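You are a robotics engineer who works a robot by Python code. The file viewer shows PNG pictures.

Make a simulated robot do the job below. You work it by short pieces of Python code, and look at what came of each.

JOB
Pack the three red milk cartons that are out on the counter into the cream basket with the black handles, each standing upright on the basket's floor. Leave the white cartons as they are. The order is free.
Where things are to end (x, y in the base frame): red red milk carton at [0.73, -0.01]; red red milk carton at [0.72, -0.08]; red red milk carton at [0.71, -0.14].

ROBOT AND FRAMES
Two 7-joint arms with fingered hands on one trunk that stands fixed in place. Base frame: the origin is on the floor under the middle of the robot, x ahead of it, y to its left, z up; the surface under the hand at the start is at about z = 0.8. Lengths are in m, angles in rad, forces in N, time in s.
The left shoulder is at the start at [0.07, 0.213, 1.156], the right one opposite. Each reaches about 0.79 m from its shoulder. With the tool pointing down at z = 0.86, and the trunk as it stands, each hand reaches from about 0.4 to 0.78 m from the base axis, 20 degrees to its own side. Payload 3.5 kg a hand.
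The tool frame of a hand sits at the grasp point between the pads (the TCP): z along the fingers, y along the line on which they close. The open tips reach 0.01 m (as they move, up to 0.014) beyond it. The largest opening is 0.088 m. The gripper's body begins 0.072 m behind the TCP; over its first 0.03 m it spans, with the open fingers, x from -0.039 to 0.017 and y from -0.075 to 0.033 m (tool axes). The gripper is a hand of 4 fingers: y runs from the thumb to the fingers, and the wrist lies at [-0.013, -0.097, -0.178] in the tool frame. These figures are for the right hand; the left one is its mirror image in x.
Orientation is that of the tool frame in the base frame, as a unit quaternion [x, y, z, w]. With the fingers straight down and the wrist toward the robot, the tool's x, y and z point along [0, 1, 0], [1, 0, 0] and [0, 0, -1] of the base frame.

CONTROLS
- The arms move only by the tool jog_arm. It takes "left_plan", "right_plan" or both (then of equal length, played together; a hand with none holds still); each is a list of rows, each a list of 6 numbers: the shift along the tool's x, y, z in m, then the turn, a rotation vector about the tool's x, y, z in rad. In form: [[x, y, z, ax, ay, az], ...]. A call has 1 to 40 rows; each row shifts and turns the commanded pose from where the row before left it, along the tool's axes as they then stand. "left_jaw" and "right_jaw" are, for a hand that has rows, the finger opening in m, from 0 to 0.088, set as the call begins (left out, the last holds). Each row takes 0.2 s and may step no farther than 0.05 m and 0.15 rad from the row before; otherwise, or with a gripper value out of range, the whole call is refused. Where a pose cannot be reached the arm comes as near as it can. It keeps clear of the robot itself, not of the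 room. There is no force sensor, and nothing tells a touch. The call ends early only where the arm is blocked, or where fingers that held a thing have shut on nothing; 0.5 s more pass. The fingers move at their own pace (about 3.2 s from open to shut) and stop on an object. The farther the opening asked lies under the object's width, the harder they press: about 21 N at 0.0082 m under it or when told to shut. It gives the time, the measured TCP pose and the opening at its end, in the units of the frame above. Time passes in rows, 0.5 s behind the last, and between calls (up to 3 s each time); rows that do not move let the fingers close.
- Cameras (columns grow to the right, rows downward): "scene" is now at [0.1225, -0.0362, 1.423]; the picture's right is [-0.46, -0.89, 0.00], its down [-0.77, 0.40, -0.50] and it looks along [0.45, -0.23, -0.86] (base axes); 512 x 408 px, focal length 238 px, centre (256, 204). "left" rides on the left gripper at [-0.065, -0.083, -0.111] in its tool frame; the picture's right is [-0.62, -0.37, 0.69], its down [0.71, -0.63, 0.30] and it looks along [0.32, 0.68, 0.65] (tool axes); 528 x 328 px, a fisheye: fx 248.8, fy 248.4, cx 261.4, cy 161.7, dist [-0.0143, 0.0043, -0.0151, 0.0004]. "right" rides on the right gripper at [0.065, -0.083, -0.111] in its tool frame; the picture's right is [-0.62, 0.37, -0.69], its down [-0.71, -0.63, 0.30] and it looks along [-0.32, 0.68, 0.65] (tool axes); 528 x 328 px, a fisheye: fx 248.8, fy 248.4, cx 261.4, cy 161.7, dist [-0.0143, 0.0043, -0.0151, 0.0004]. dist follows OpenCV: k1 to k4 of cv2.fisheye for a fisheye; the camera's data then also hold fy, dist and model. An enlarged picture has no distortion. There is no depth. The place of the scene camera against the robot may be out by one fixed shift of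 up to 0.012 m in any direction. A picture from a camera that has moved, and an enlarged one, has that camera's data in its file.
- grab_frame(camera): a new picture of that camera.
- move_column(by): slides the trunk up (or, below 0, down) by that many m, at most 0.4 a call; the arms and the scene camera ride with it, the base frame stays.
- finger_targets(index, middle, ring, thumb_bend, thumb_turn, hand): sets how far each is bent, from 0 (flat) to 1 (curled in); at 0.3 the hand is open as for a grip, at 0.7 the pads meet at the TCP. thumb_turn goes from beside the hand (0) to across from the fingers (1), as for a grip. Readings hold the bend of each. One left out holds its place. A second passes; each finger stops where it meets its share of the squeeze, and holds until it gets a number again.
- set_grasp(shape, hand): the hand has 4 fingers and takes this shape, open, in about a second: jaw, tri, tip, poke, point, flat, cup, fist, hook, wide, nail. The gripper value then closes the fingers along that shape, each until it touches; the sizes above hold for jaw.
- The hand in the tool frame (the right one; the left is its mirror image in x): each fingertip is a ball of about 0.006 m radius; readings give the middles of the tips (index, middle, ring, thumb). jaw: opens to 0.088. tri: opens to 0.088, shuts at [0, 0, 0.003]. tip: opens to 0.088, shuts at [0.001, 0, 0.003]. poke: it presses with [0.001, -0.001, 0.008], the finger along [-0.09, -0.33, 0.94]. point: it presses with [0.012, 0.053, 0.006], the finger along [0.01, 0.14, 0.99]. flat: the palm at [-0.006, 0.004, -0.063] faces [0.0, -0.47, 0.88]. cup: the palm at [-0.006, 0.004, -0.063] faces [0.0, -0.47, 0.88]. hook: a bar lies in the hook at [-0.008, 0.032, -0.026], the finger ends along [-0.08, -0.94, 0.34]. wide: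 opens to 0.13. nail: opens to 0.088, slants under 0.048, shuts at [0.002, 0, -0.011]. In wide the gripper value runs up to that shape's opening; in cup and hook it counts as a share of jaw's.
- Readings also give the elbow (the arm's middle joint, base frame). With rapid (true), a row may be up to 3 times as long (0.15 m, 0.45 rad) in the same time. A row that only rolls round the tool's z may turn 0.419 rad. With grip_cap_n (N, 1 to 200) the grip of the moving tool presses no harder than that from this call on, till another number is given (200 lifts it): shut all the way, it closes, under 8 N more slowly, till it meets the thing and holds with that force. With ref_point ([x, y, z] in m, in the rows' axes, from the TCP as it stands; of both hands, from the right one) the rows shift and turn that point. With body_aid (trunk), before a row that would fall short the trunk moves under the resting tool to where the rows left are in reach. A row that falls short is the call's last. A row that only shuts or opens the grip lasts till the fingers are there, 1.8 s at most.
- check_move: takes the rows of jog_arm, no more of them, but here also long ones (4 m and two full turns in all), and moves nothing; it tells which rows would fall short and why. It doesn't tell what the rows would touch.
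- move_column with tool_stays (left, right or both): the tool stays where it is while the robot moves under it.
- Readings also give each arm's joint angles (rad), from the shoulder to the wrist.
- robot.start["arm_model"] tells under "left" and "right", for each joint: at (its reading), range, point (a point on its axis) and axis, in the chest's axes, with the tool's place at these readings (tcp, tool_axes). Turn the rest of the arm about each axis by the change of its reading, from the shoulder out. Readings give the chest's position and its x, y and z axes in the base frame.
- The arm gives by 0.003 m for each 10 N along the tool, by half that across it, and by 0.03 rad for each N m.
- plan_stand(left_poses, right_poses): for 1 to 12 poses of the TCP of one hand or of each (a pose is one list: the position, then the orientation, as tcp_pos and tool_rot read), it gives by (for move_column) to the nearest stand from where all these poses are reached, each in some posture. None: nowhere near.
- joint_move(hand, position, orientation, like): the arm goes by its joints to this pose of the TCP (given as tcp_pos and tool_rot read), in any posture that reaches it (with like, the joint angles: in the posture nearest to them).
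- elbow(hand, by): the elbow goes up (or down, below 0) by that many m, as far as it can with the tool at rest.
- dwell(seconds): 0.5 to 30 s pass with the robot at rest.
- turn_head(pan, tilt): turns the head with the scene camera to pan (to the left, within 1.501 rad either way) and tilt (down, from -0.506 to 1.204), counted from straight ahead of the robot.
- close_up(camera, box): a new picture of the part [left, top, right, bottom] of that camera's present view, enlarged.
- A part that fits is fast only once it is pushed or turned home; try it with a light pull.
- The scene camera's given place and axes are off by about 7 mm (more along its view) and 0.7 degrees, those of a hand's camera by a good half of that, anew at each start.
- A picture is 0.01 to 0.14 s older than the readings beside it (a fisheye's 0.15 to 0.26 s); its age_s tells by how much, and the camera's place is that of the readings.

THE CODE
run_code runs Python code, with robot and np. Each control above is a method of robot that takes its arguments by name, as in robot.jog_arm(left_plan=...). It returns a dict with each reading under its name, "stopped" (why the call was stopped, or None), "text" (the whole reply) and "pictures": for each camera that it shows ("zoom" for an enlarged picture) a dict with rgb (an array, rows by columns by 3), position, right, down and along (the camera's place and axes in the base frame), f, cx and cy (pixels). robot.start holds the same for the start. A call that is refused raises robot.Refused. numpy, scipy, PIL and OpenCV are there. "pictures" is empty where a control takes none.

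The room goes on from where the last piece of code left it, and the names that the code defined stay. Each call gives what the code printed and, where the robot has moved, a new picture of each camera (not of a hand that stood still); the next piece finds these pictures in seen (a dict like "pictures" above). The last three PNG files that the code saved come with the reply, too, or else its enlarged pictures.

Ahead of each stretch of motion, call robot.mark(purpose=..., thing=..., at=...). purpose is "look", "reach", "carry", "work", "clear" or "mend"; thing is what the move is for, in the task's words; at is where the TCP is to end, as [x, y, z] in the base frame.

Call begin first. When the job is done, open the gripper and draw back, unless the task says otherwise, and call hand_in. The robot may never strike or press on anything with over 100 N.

Request:
begin()

```text
The code runs in /workdir/runs/start0.
clock: 0.0
left_tcp_pos: [0.5646, 0.1176, 1.0314]
left_tool_rot: [0.707, 0.707, -0.001, 0.0]
left_grip_width: 0.0877
left_shape: jaw
left_bend: [0.3, 0.3, 0.3, 0.3, 0.97]
left_fingertips: [[-0.0052, 0.0484, 0.0019], [0.0097, 0.0504, 0.0023], [0.023, 0.0496, 0.0], [-0.0001, -0.0496, 0.0001]]
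left_joint angles: [2.578, 0.037, 0.375, 1.81, 0.365, -0.138, 0.052]
left_elbow: [0.2516, 0.2124, 1.3915]
right_tcp_pos: [0.4207, -0.3364, 1.119]
right_tool_rot: [0.708, 0.706, -0.001, -0.001]
right_grip_width: 0.0874
right_shape: jaw
right_bend: [0.3, 0.3, 0.3, 0.3, 0.97]
right_fingertips: [[0.0043, 0.0487, 0.0012], [-0.0094, 0.0504, 0.0036], [-0.0232, 0.0495, -0.0007], [0.0, -0.05, 0.0005]]
right_joint angles: [2.782, -0.293, -1.03, 2.166, -0.981, -0.257, -0.23]
right_elbow: [0.1849, -0.152, 1.421]
trunk travel left (down, up): [-0.719, 0.121]
chest position: [0.0032, -0.0002, 1.1553]
chest axes: [[1.0, -0.0002, -0.0028], [0.0002, 1.0, 0.0004], [0.0028, -0.0004, 1.0]]
head pan, tilt: [-0.48, 1.042]
at 0 s; pictures: scene, right, left
```

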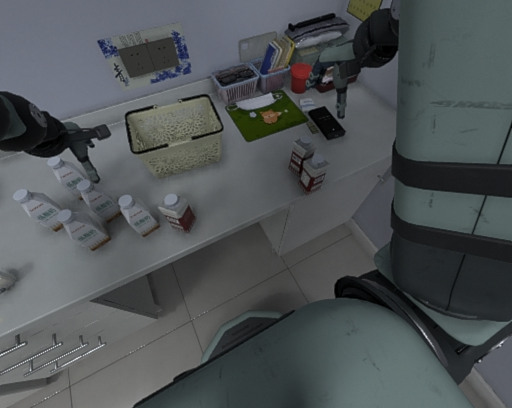

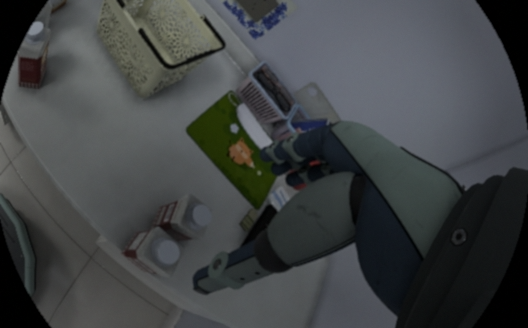

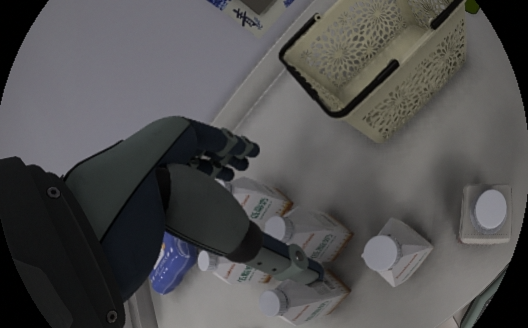

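```python
import json
s=robot.start
print({k:v for k,v in s.items() if k not in('pictures','text')})
for k,p in s['pictures'].items():
    print(k,{a:b for a,b in p.items() if a!='rgb'})
z1=robot.close_up(camera='scene',box=[110,80,240,184])
z2=robot.close_up(camera='scene',box=[270,125,360,197])
z3=robot.close_up(camera='scene',box=[110,180,210,260])
print({a:b for a,b in z1['pictures']['zoom'].items() if a!='rgb'}, z1['pictures']['zoom']['rgb'].shape)
```

```text
{'stopped': None, 'clock': 0.0, 'left_tcp_pos': [0.5646, 0.1176, 1.0314], 'left_tool_rot': [0.707, 0.707, -0.001, 0.0], 'left_grip_width': 0.0877, 'left_shape': 'jaw', 'left_bend': [0.3, 0.3, 0.3, 0.3, 0.97], 'left_fingertips': [[-0.0052, 0.0484, 0.0019], [0.0097, 0.0504, 0.0023], [0.023, 0.0496, 0.0], [-0.0001, -0.0496, 0.0001]], 'left_joint angles': [2.578, 0.037, 0.375, 1.81, 0.365, -0.138, 0.052], 'left_elbow': [0.2516, 0.2124, 1.3915], 'right_tcp_pos': [0.4207, -0.3364, 1.119], 'right_tool_rot': [0.708, 0.706, -0.001, -0.001], 'right_grip_width': 0.0874, 'right_shape': 'jaw', 'right_bend': [0.3, 0.3, 0.3, 0.3, 0.97], 'right_fingertips': [[0.0043, 0.0487, 0.0012], [-0.0094, 0.0504, 0.0036], [-0.0232, 0.0495, -0.0007], [0.0, -0.05, 0.0005]], 'right_joint angles': [2.782, -0.293, -1.03, 2.166, -0.981, -0.257, -0.23], 'right_elbow': [0.1849, -0.152, 1.421], 'trunk travel left (down, up)': [-0.719, 0.121], 'chest position': [0.0032, -0.0002, 1.1553], 'chest axes': [[1.0, -0.0002, -0.0028], [0.0002, 1.0, 0.0004], [0.0028, -0.0004, 1.0]], 'head pan, tilt': [-0.48, 1.042], 'arm_model': {'left': {'at': [2.57803, 0.03578, 0.37455, 1.80956, 0.36547, -0.13736, 0.05201], 'range': [[-1.15192, 2.96706], [-0.40143, 2.56563], [-2.56563, 2.56563], [0.03491, 2.51327], [-1.46608, 1.46608], [-2.00713, 2.00713], [-3.00197, 3.00197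]], 'point': [[0.0668, 0.1458, 0.0003], [0.0668, 0.2133, 0.0003], [0.1138, 0.2165, 0.0752], [0.2466, 0.2134, 0.236], [0.4103, 0.1313, 0.108], [0.4616, 0.1307, 0.057], [0.4949, 0.1307, 0.0132]], 'axis': [[0.0, -1.0, 0.0004], [-0.8469, 0.0002, 0.5318], [-0.5314, -0.0361, -0.8463], [0.2921, 0.93, -0.2231], [0.7044, -0.0514, 0.7079], [-0.0416, -0.9986, -0.0312], [-0.6055, 0.0004, 0.7959]], 'slides': [False, False, False, False, False, False, False], 'tcp': [0.5593, 0.1181, -0.1204], 'tool_axes': [[0.0002, 1.0, -0.0003], [1.0, -0.0002, 0.0046], [0.0046, -0.0003, -1.0]]}, 'right': {'at': [2.78188, -0.29322, -1.03044, 2.16648, -0.98157, -0.25674, -0.23108], 'range': [[-1.15192, 2.96706], [-0.40143, 2.56563], [-2.56563, 2.56563], [0.03491, 2.51327], [-1.46608, 1.46608], [-2.00713, 2.00713], [-3.00197, 3.00197]], 'point': [[0.0668, -0.145, 0.0004], [0.0668, -0.2125, 0.0004], [0.0964, -0.1868, 0.0798], [0.1819, -0.1508, 0.2666], [0.2619, -0.3438, 0.1871], [0.3184, -0.348, 0.1423], [0.3517, -0.348, 0.0985]], 'axis': [[0.0, -1.0, 0.0004], [0.937, -0.0001, -0.3494], [0.3345, 0.2894, 0.8969], [0.7516, 0.4923, -0.4391], [-0.5959, 0.221, -0.7721], [-0.1824, -0.9735, -0.1379], [0.6052, -0.0006, -0.7961]], 'slides': [False, False, False, False, False, False, False], 'tcp': [0.4161, -0.3355, -0.0351], 'tool_axes': [[0.0001, 1.0, -0.0007], [1.0, 0.0, 0.0042], [0.0042, -0.0007, -1.0]]}}}
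scene {'position': array([ 0.1225, -0.0362,  1.423 ]), 'right': array([-0.4616, -0.8871,  0.0009]), 'down': array([-0.7673,  0.3987, -0.5022]), 'along': array([ 0.4451, -0.2325, -0.8647]), 'f': 238.5, 'cx': 256.0, 'cy': 204.0, 'age_s': 0.016}
right {'position': array([ 0.3388, -0.2725,  1.2281]), 'right': array([ 0.3686, -0.621 ,  0.6916]), 'down': array([-0.6295, -0.7142, -0.3059]), 'along': array([ 0.684 , -0.3227, -0.6543]), 'f': 248.8, 'cx': 261.4, 'cy': 161.7, 'fy': 248.4, 'dist': array([-0.0143,  0.0043, -0.0151,  0.0004]), 'model': 'fisheye', 'age_s': 0.249}
left {'position': array([0.4831, 0.0524, 1.1431]), 'right': array([-0.3691, -0.6204, -0.692 ]), 'down': array([-0.6302,  0.7143, -0.3043]), 'along': array([ 0.6831,  0.3237, -0.6546]), 'f': 248.8, 'cx': 261.4, 'cy': 161.7, 'fy': 248.4, 'dist': array([-0.0143,  0.0043, -0.0151,  0.0004]), 'model': 'fisheye', 'age_s': 0.21}
{'position': array([ 0.1225, -0.0362,  1.423 ]), 'right': array([-0.4616, -0.8871,  0.0009]), 'down': array([-0.7673,  0.3987, -0.5022]), 'along': array([ 0.4451, -0.2325, -0.8647]), 'f': 935.6, 'cx': 573.8, 'cy': 486.5, 'age_s': 0.016} (408, 512, 3)
at 0 s; pictures: 002_zoom.png, 003_zoom.png, 004_zoom.png
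```

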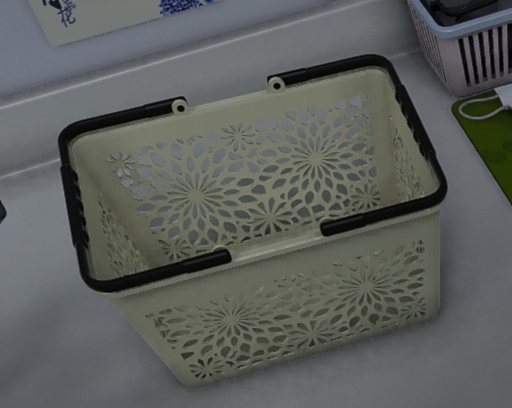

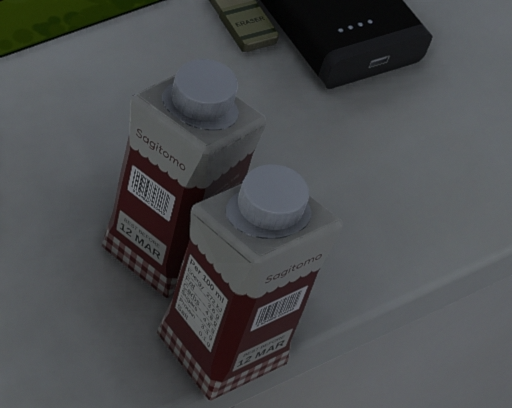

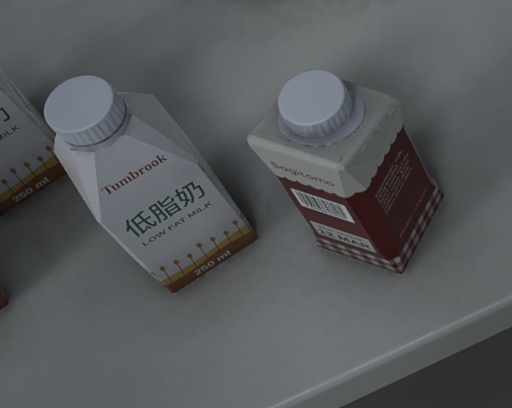

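```python
import cv2
from PIL import Image, ImageDraw
from scipy.spatial.transform import Rotation as Rot
def ray(p,u,v):
    if p.get('model')=='fisheye':
        K=np.array([[p['f'],0,p['cx']],[0,p['fy'],p['cy']],[0,0,1]])
        xy=cv2.fisheye.undistortPoints(np.array([[[u,v]]],float),K,np.array(p['dist'],float))[0,0]
    else:
        xy=np.array([(u-p['cx'])/p['f'],(v-p['cy'])/p.get('fy',p['f'])])
    d=xy[0]*np.array(p['right'])+xy[1]*np.array(p['down'])+np.array(p['along'])
    return np.array(p['position']),d/np.linalg.norm(d)
def onz(p,u,v,z):
    o,d=ray(p,u,v); return o+d*(z-o[2])/d[2]
def proj(p,X):
    X=np.atleast_2d(X)-np.array(p['position'])
    c=np.stack([X@np.array(p['right']),X@np.array(p['down']),X@np.array(p['along'])],1)
    if p.get('model')=='fisheye':
        r=np.hypot(c[:,0],c[:,1]); th=np.arctan2(r,c[:,2]); k=p['dist']
        td=th*(1+k[0]*th**2+k[1]*th**4+k[2]*th**6+k[3]*th**8)
        return np.stack([p['cx']+p['f']*td*c[:,0]/r,p['cy']+p['fy']*td*c[:,1]/r],1)
    return np.stack([p['cx']+p['f']*c[:,0]/c[:,2],p['cy']+p.get('fy',p['f'])*c[:,1]/c[:,2]],1)
def tri(*obs):
    A=np.zeros((3,3));b=np.zeros(3);rs=[]
    for p,u,v in obs:
        o,d=ray(p,u,v);M=np.eye(3)-np.outer(d,d);A+=M;b+=M@o;rs.append((o,M))
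    X=np.linalg.solve(A,b)
    return X.round(4),[round(float(np.linalg.norm(M@(X-o))),4) for o,M in rs]
def show(p,name,sc=2,gain=1.6,lines=None,pts=None):
    a=np.clip(np.asarray(p['rgb'],float)*gain,0,255).astype(np.uint8)
    im=Image.fromarray(a).resize((a.shape[1]*sc,a.shape[0]*sc),Image.BICUBIC)
    d=ImageDraw.Draw(im)
    for L in (lines or []):
        L=np.array(L); Ls=np.concatenate([np.linspace(L[i],L[i+1],8) for i in range(len(L)-1)])
        q=proj(p,Ls)*sc
        d.line([tuple(x) for x in q],fill=(0,255,0),width=1)
    for P in (pts if pts is not None else []):
        q=proj(p,P)[0]*sc; d.ellipse([q[0]-3,q[1]-3,q[0]+3,q[1]+3],outline=(255,255,0))
    im.save(name)
def zoom(cam,box):
    return robot.close_up(camera=cam,box=box)['pictures']['zoom']
S0=s['pictures']
ZB=z1['pictures']['zoom'];ZR=z2['pictures']['zoom'];ZL=z3['pictures']['zoom']
RR=zoom('right',[105,185,245,285]); LL=zoom('left',[420,170,528,260]); LB=zoom('left',[260,0,490,150])
show(RR,'a.png');show(LL,'b.png');show(LB,'c.png')
for p in (RR,LL,LB): print({a:b for a,b in p.items() if a!='rgb'},p['rgb'].shape)
```

```text
{'position': array([ 0.3388, -0.2725,  1.2281]), 'right': array([ 0.3686, -0.621 ,  0.6916]), 'down': array([-0.6295, -0.7142, -0.3059]), 'along': array([ 0.684 , -0.3227, -0.6543]), 'f': 695.4, 'cx': 573.8, 'cy': 4.4, 'age_s': 0.249} (528, 528, 3)
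{'position': array([0.4831, 0.0524, 1.1431]), 'right': array([-0.3691, -0.6204, -0.692 ]), 'down': array([-0.6302,  0.7143, -0.3043]), 'along': array([ 0.6831,  0.3237, -0.6546]), 'f': 250.8, 'cx': -10.0, 'cy': -10.0, 'age_s': 0.21} (528, 528, 3)
{'position': array([0.4831, 0.0524, 1.1431]), 'right': array([-0.3691, -0.6204, -0.692 ]), 'down': array([-0.6302,  0.7143, -0.3043]), 'along': array([ 0.6831,  0.3237, -0.6546]), 'f': 245.5, 'cx': 1.4, 'cy': 526.2, 'age_s': 0.21} (528, 528, 3)
at 0 s; pictures: a.png, b.png, c.png
```

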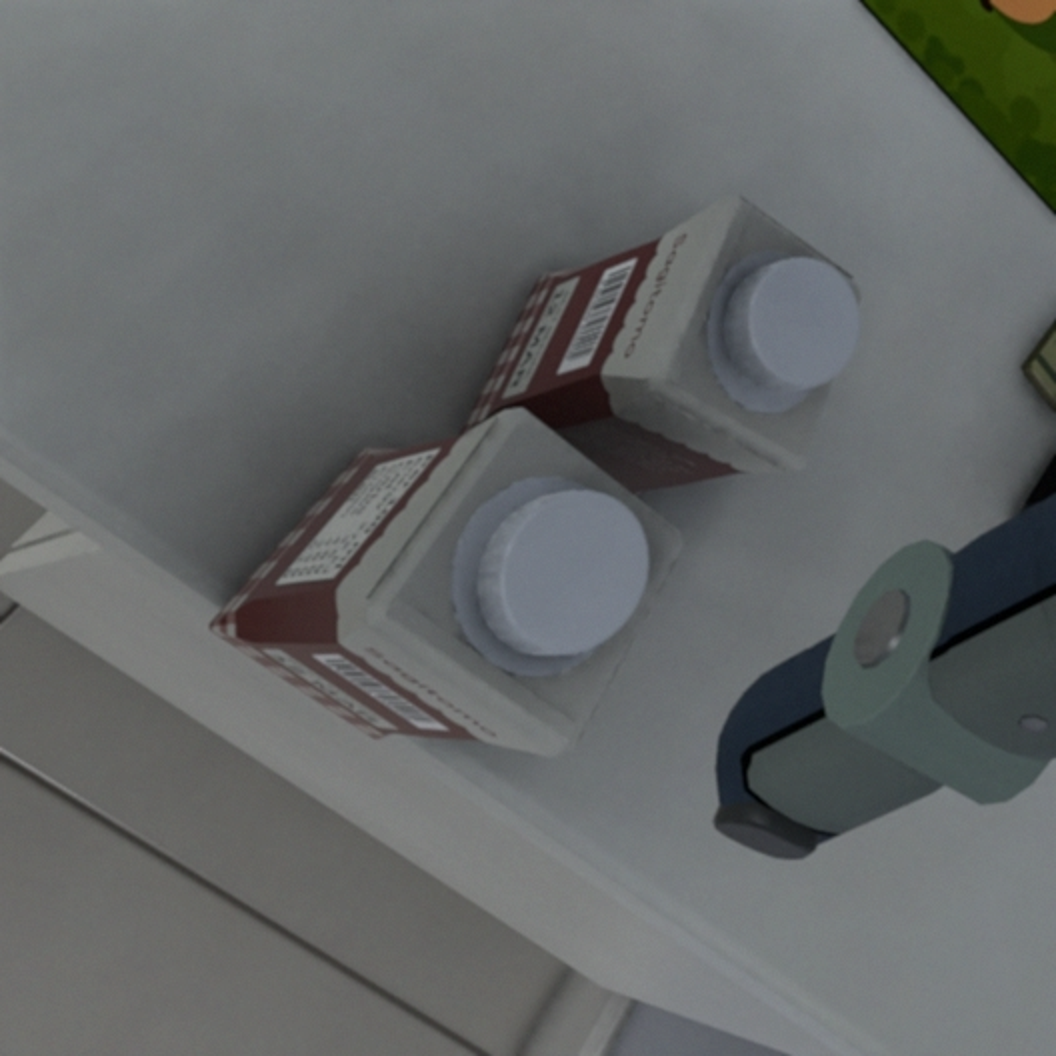

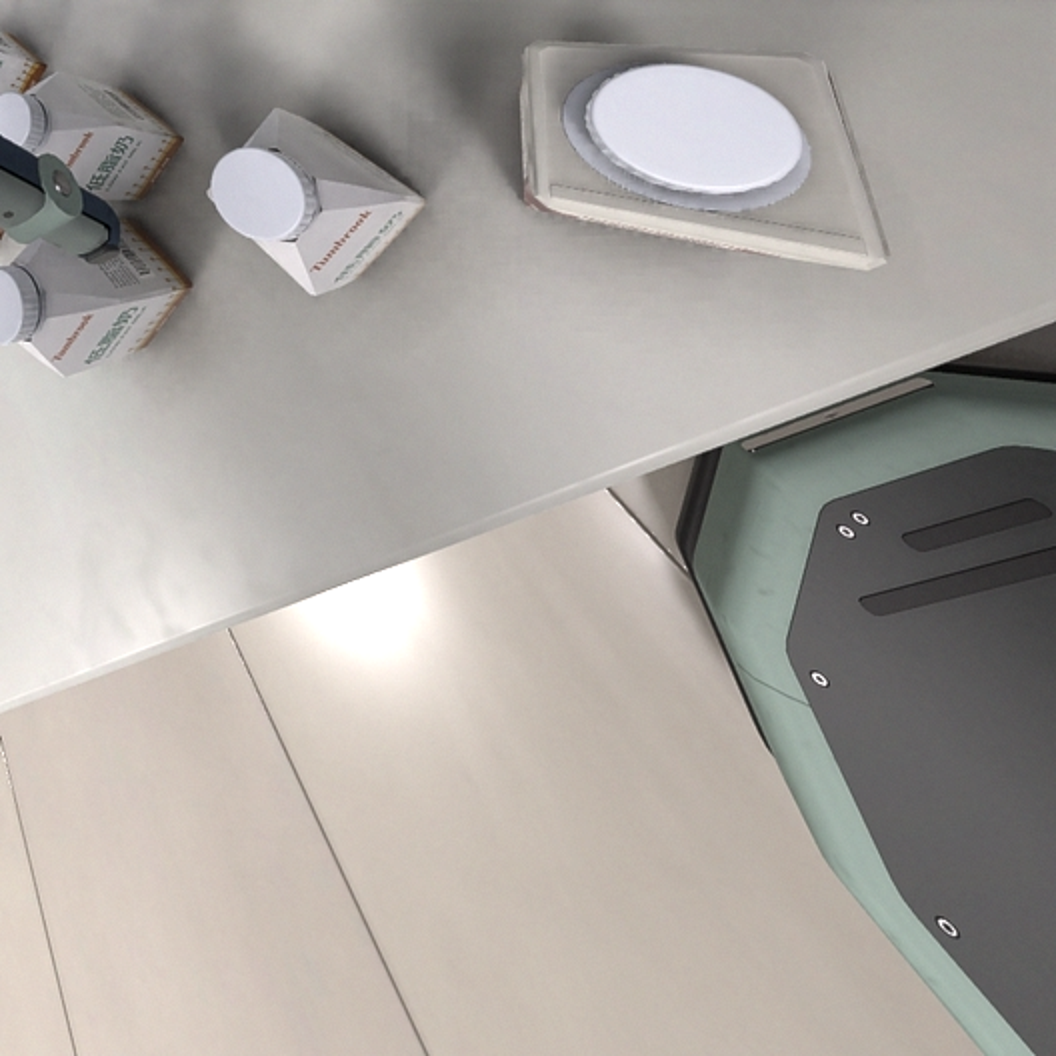

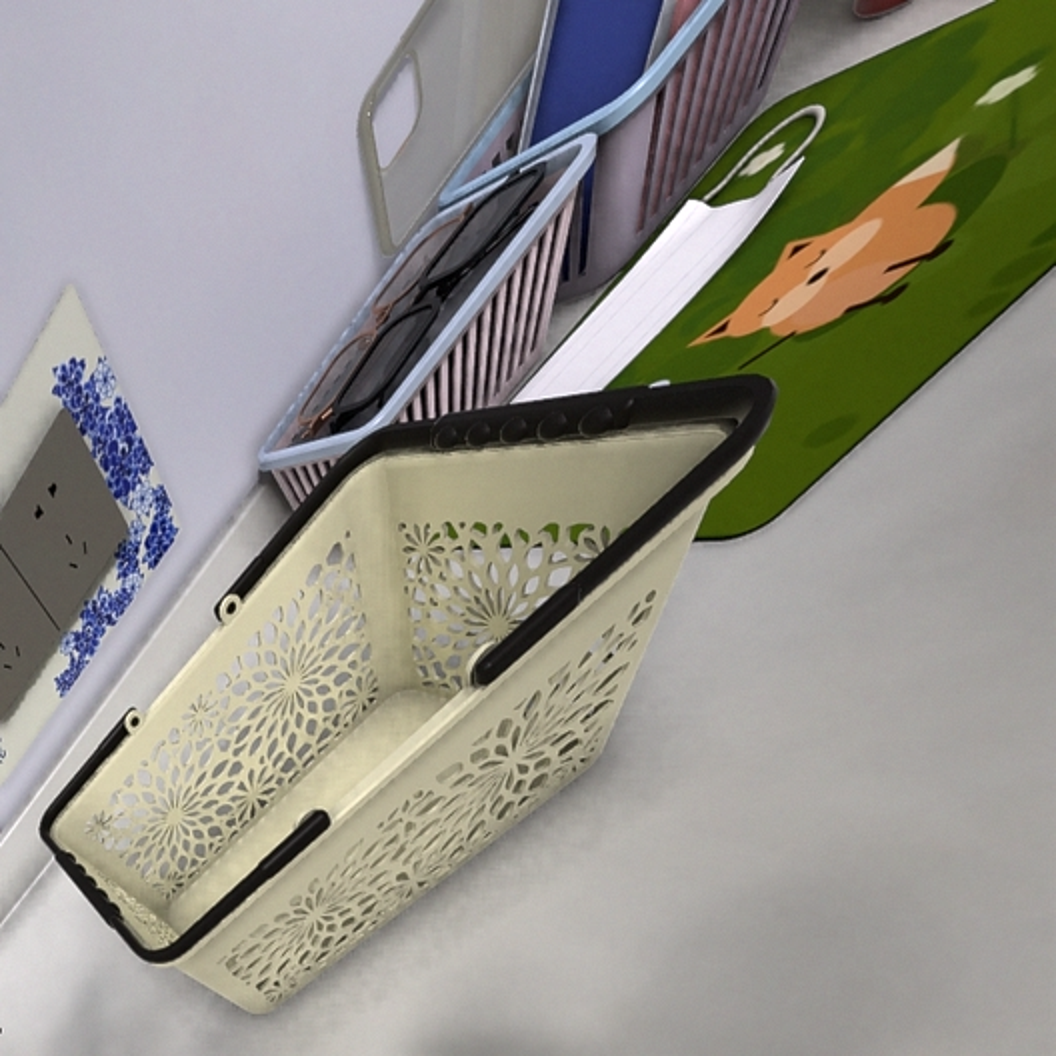

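```python
print('capA',tri((ZR,274,191),(RR,286,286)))
print('capB',tri((ZR,205,83),(RR,401.5,160.5)))
print('capC',tri((ZL,311,96),(LL,350,63.5)), tri((ZL,311,96),(LL,350,63.5),(S0['right'],37,29)))
print('A bottom near',tri((ZR,209,399),(RR,106,313)))
print('A bottom left',tri((ZR,159,334),(RR,181,225)))
print('A bottom right',tri((ZR,286,364),(RR,190,368)))
print('B bottom left',tri((ZR,103,246),(RR,271,137)))
print('A top far-left',tri((ZR,193,206),(RR,258,205)))
print('A top near-left',tri((ZR,250,262),(RR,185,308)))
print('A top near-right',tri((ZR,341,223),(RR,282,374)))
print('B top far-left',tri((ZR,131,96),(RR,370,99)))
print('B top near-left',tri((ZR,208,147),(RR,326,190)))
print('B top near-right',tri((ZR,266,121),(RR,401,233)))
print('hinge',tri((ZB,179,107),(LB,66.5,360)),tri((ZB,276,85),(LB,115.5,302.5)))
print('basket bottom near-left',tri((ZB,187,387),(LB,128,507)))
print('near handle ends',tri((ZB,228,256),(LB,161,409)),tri((ZB,323,229),(LB,240,338)))
RB=zoom('right',[90,0,235,105]); RC=zoom('right',[10,10,70,95])
show(RB,'a.png');show(ZB,'b.png');show(ZR,'c.png',gain=2.2)
```

```text
capA (array([ 0.4093, -0.364 ,  0.955 ]), [0.0007, 0.0007])
capB (array([ 0.475 , -0.371 ,  0.9595]), [0.0007, 0.0007])
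capC (array([0.4798, 0.0083, 0.9351]), [0.0013, 0.0013]) (array([0.4801, 0.0074, 0.9298]), [0.0034, 0.0013, 0.0029])
A bottom near (array([ 0.3889, -0.3448,  0.8222]), [0.0007, 0.0007])
A bottom left (array([ 0.436 , -0.3435,  0.8229]), [0.0009, 0.0009])
A bottom right (array([ 0.3895, -0.3939,  0.8206]), [0.0013, 0.0013])
B bottom left (array([ 0.4992, -0.3474,  0.8253]), [0.0001, 0.0001])
A top far-left (array([ 0.4327, -0.3416,  0.9322]), [0.0001, 0.0001])
A top near-left (array([ 0.3893, -0.343 ,  0.9382]), [0.0005, 0.0005])
A top near-right (array([ 0.3879, -0.388 ,  0.9422]), [0.0018, 0.0018])
B top far-left (array([ 0.4971, -0.3477,  0.9411]), [0.0017, 0.0017])
B top near-left (array([ 0.4468, -0.3547,  0.952 ]), [0.0002, 0.0002])
B top near-right (array([ 0.4606, -0.4009,  0.9341]), [0.0007, 0.0007])
hinge (array([ 0.8089, -0.0511,  0.9426]), [0.0026, 0.0026]) (array([ 0.7995, -0.1258,  0.9425]), [0.0026, 0.0026])
basket bottom near-left (array([0.6694, 0.0342, 0.804 ]), [0.0004, 0.0004])
near handle ends (array([ 0.641 , -0.0371,  0.9427]), [0.0022, 0.0022]) (array([ 0.637 , -0.1043,  0.9395]), [0.0032, 0.0032])
at 0 s; pictures: a.png, b.png, c.png
```

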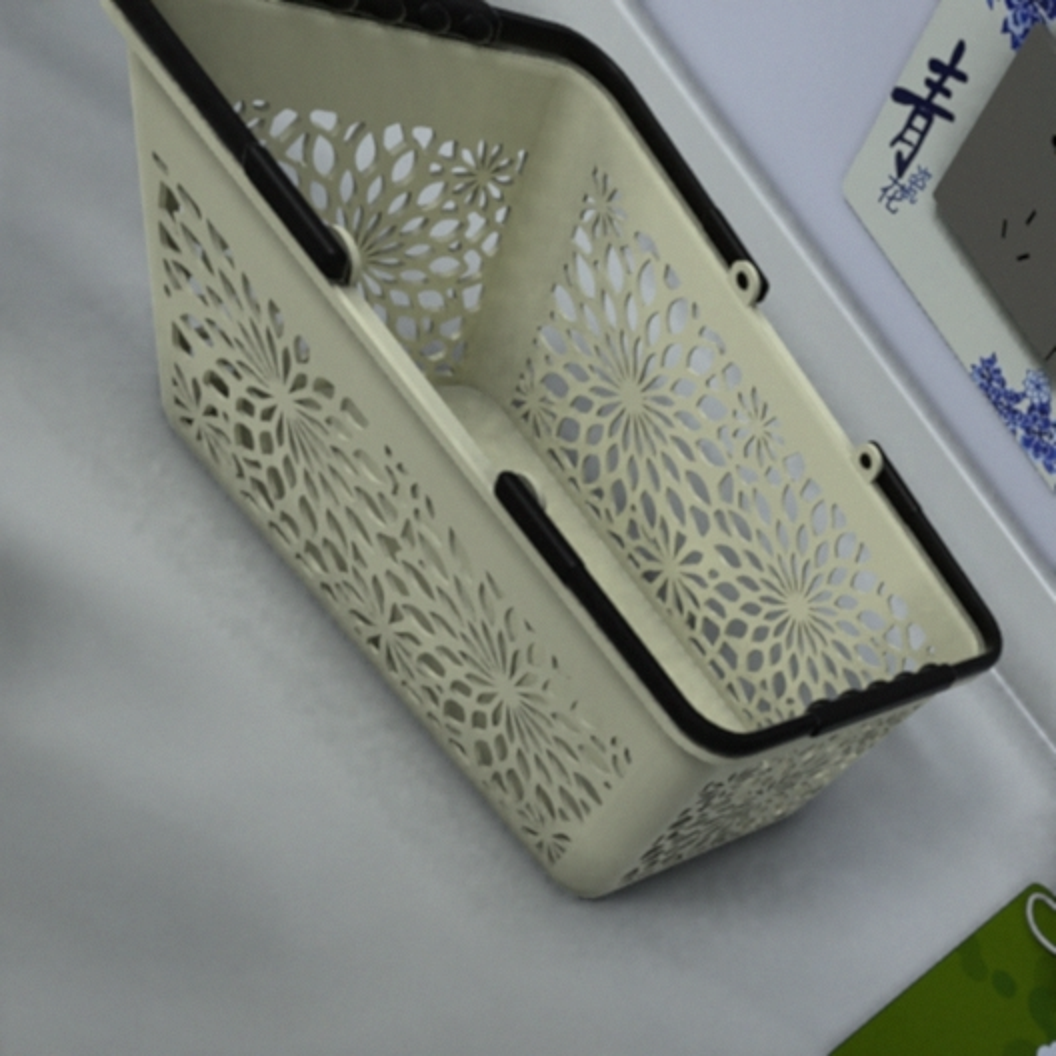

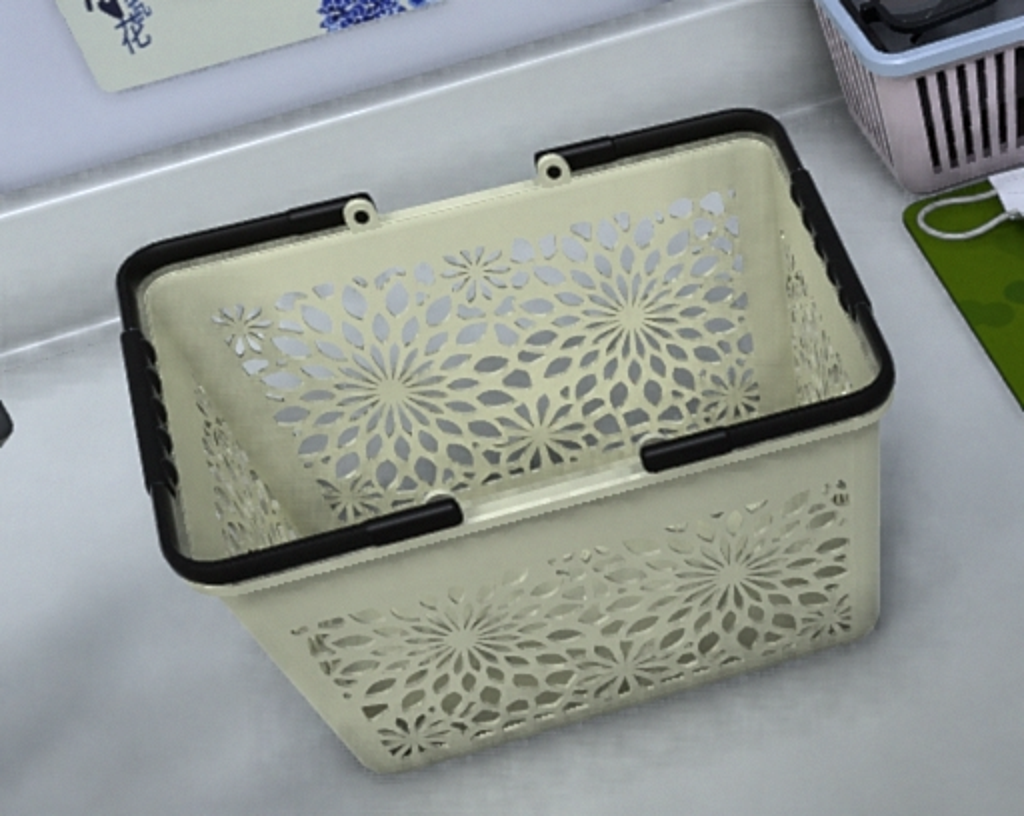

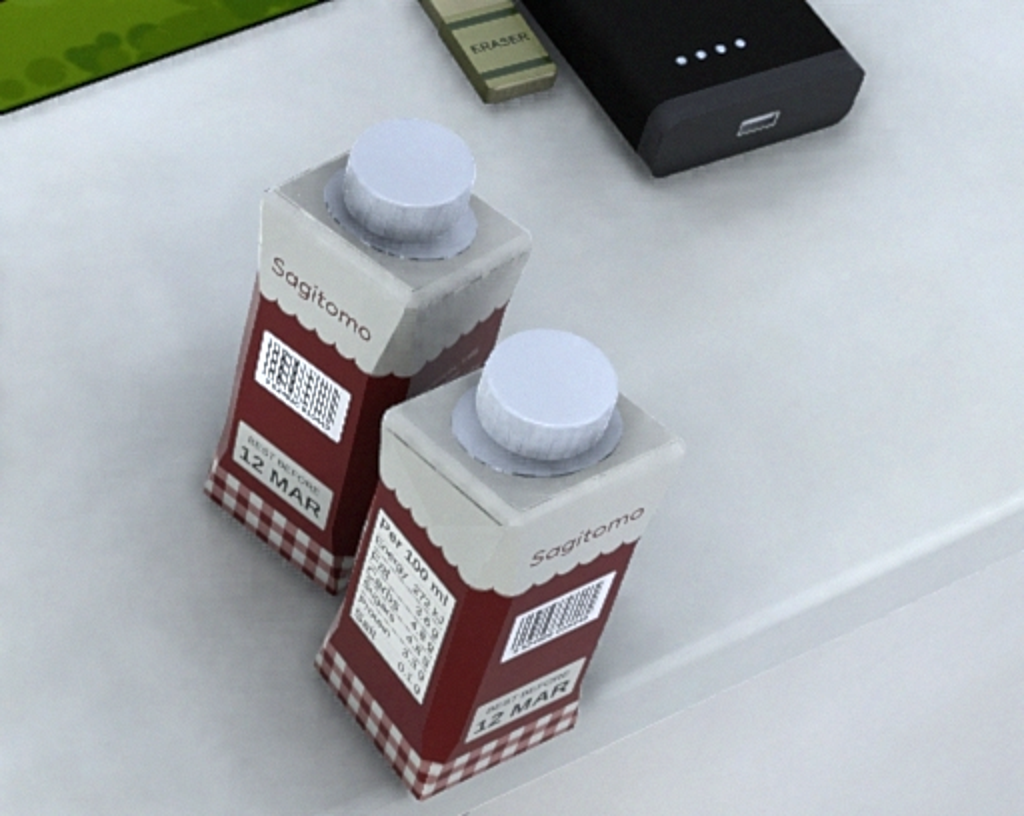

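```python
show(RC,'a.png',gain=2);show(ZL,'b.png',gain=2)
ZM=zoom('scene',[215,75,325,163]); show(ZM,'c.png',gain=2)
```

```text
at 0 s; pictures: a.png, b.png, c.png
```

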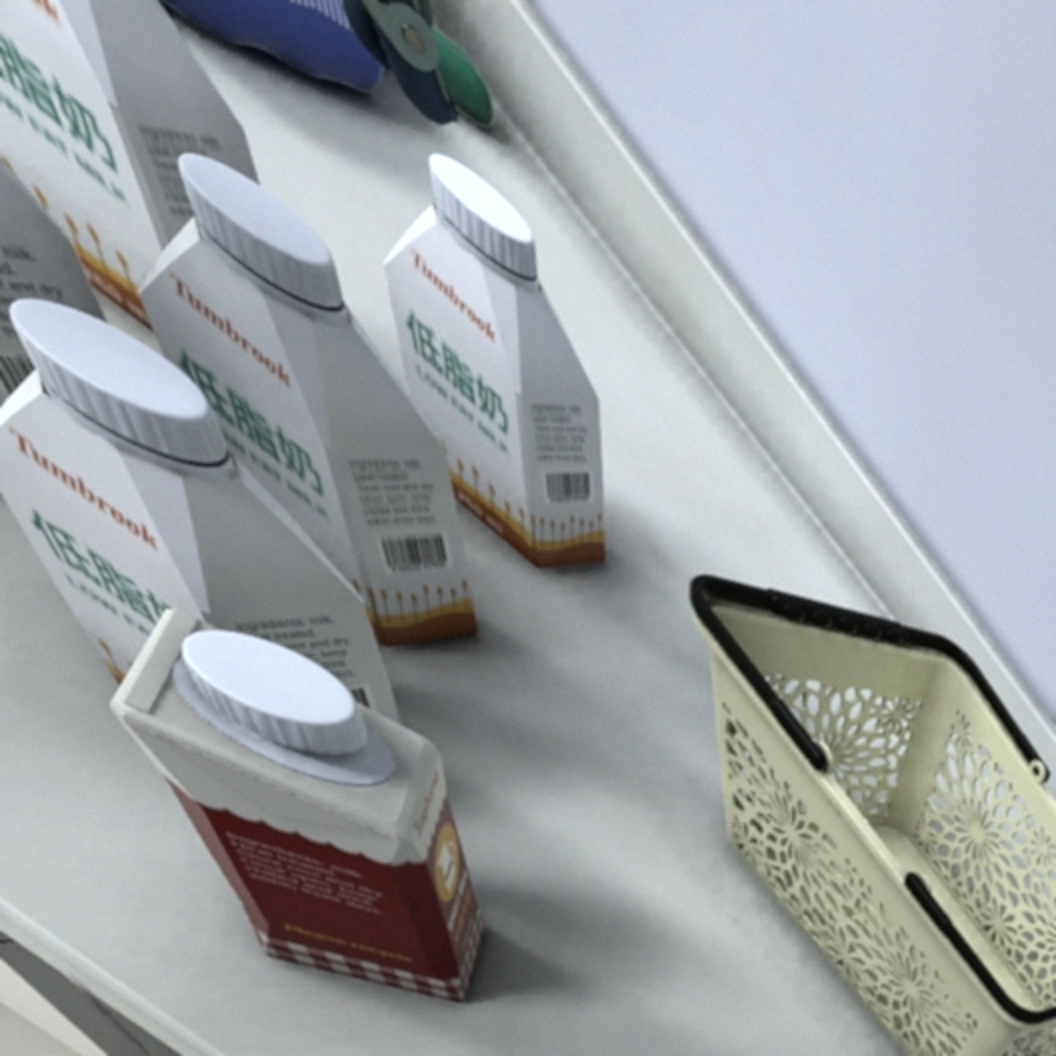

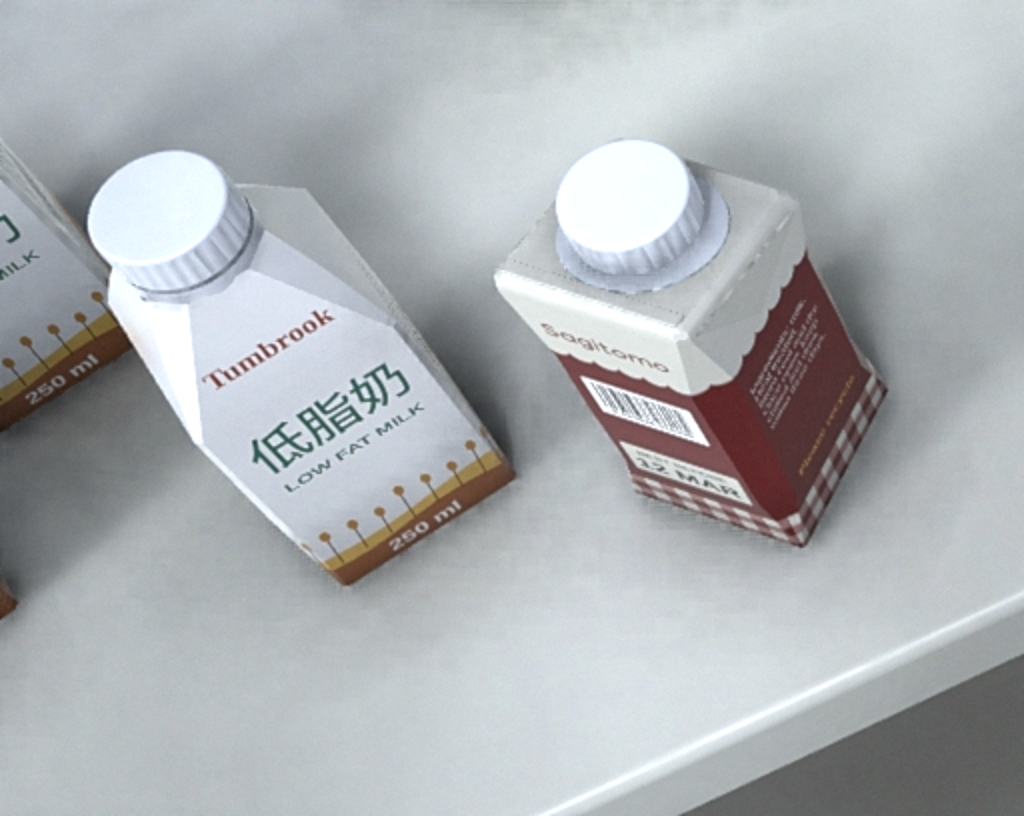

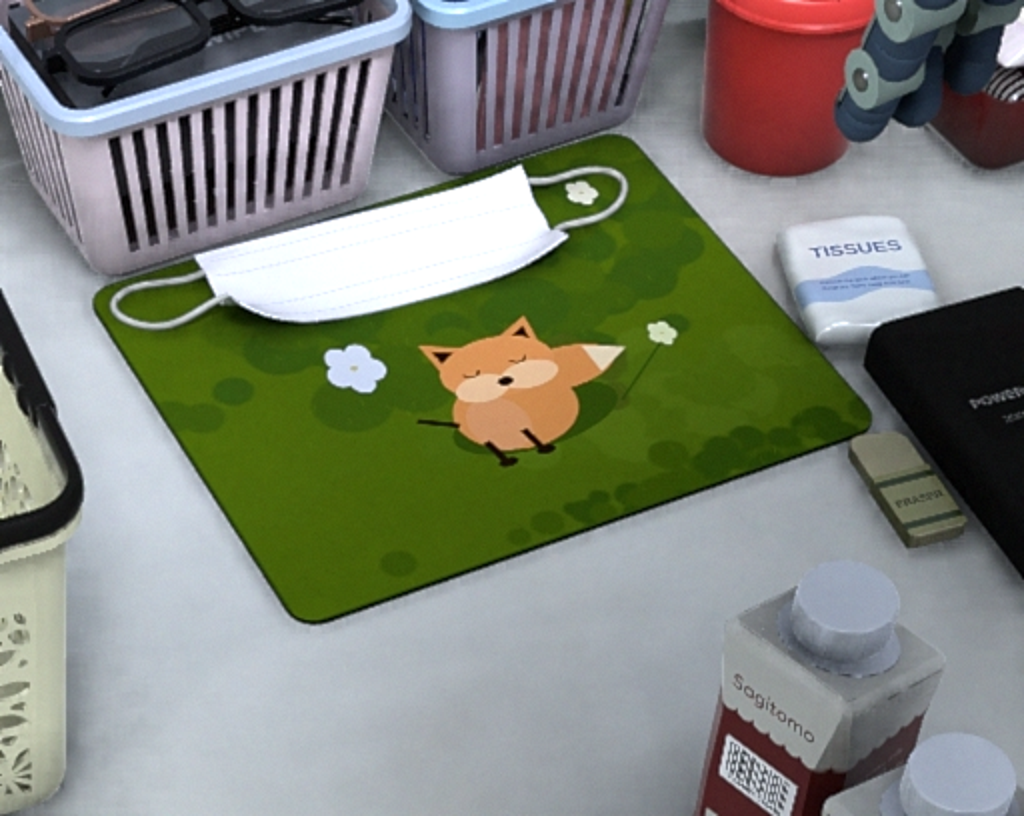

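```python
RM=zoom('right',[180,85,290,235]); show(RM,'a.png',gain=2)
LW=zoom('left',[330,170,525,300]); 
show(S0['left'],'b.png',sc=3,gain=1.5); show(S0['scene'],'c.png',sc=3,gain=1.8)
```

```text
at 0 s; pictures: a.png, b.png, c.png
```

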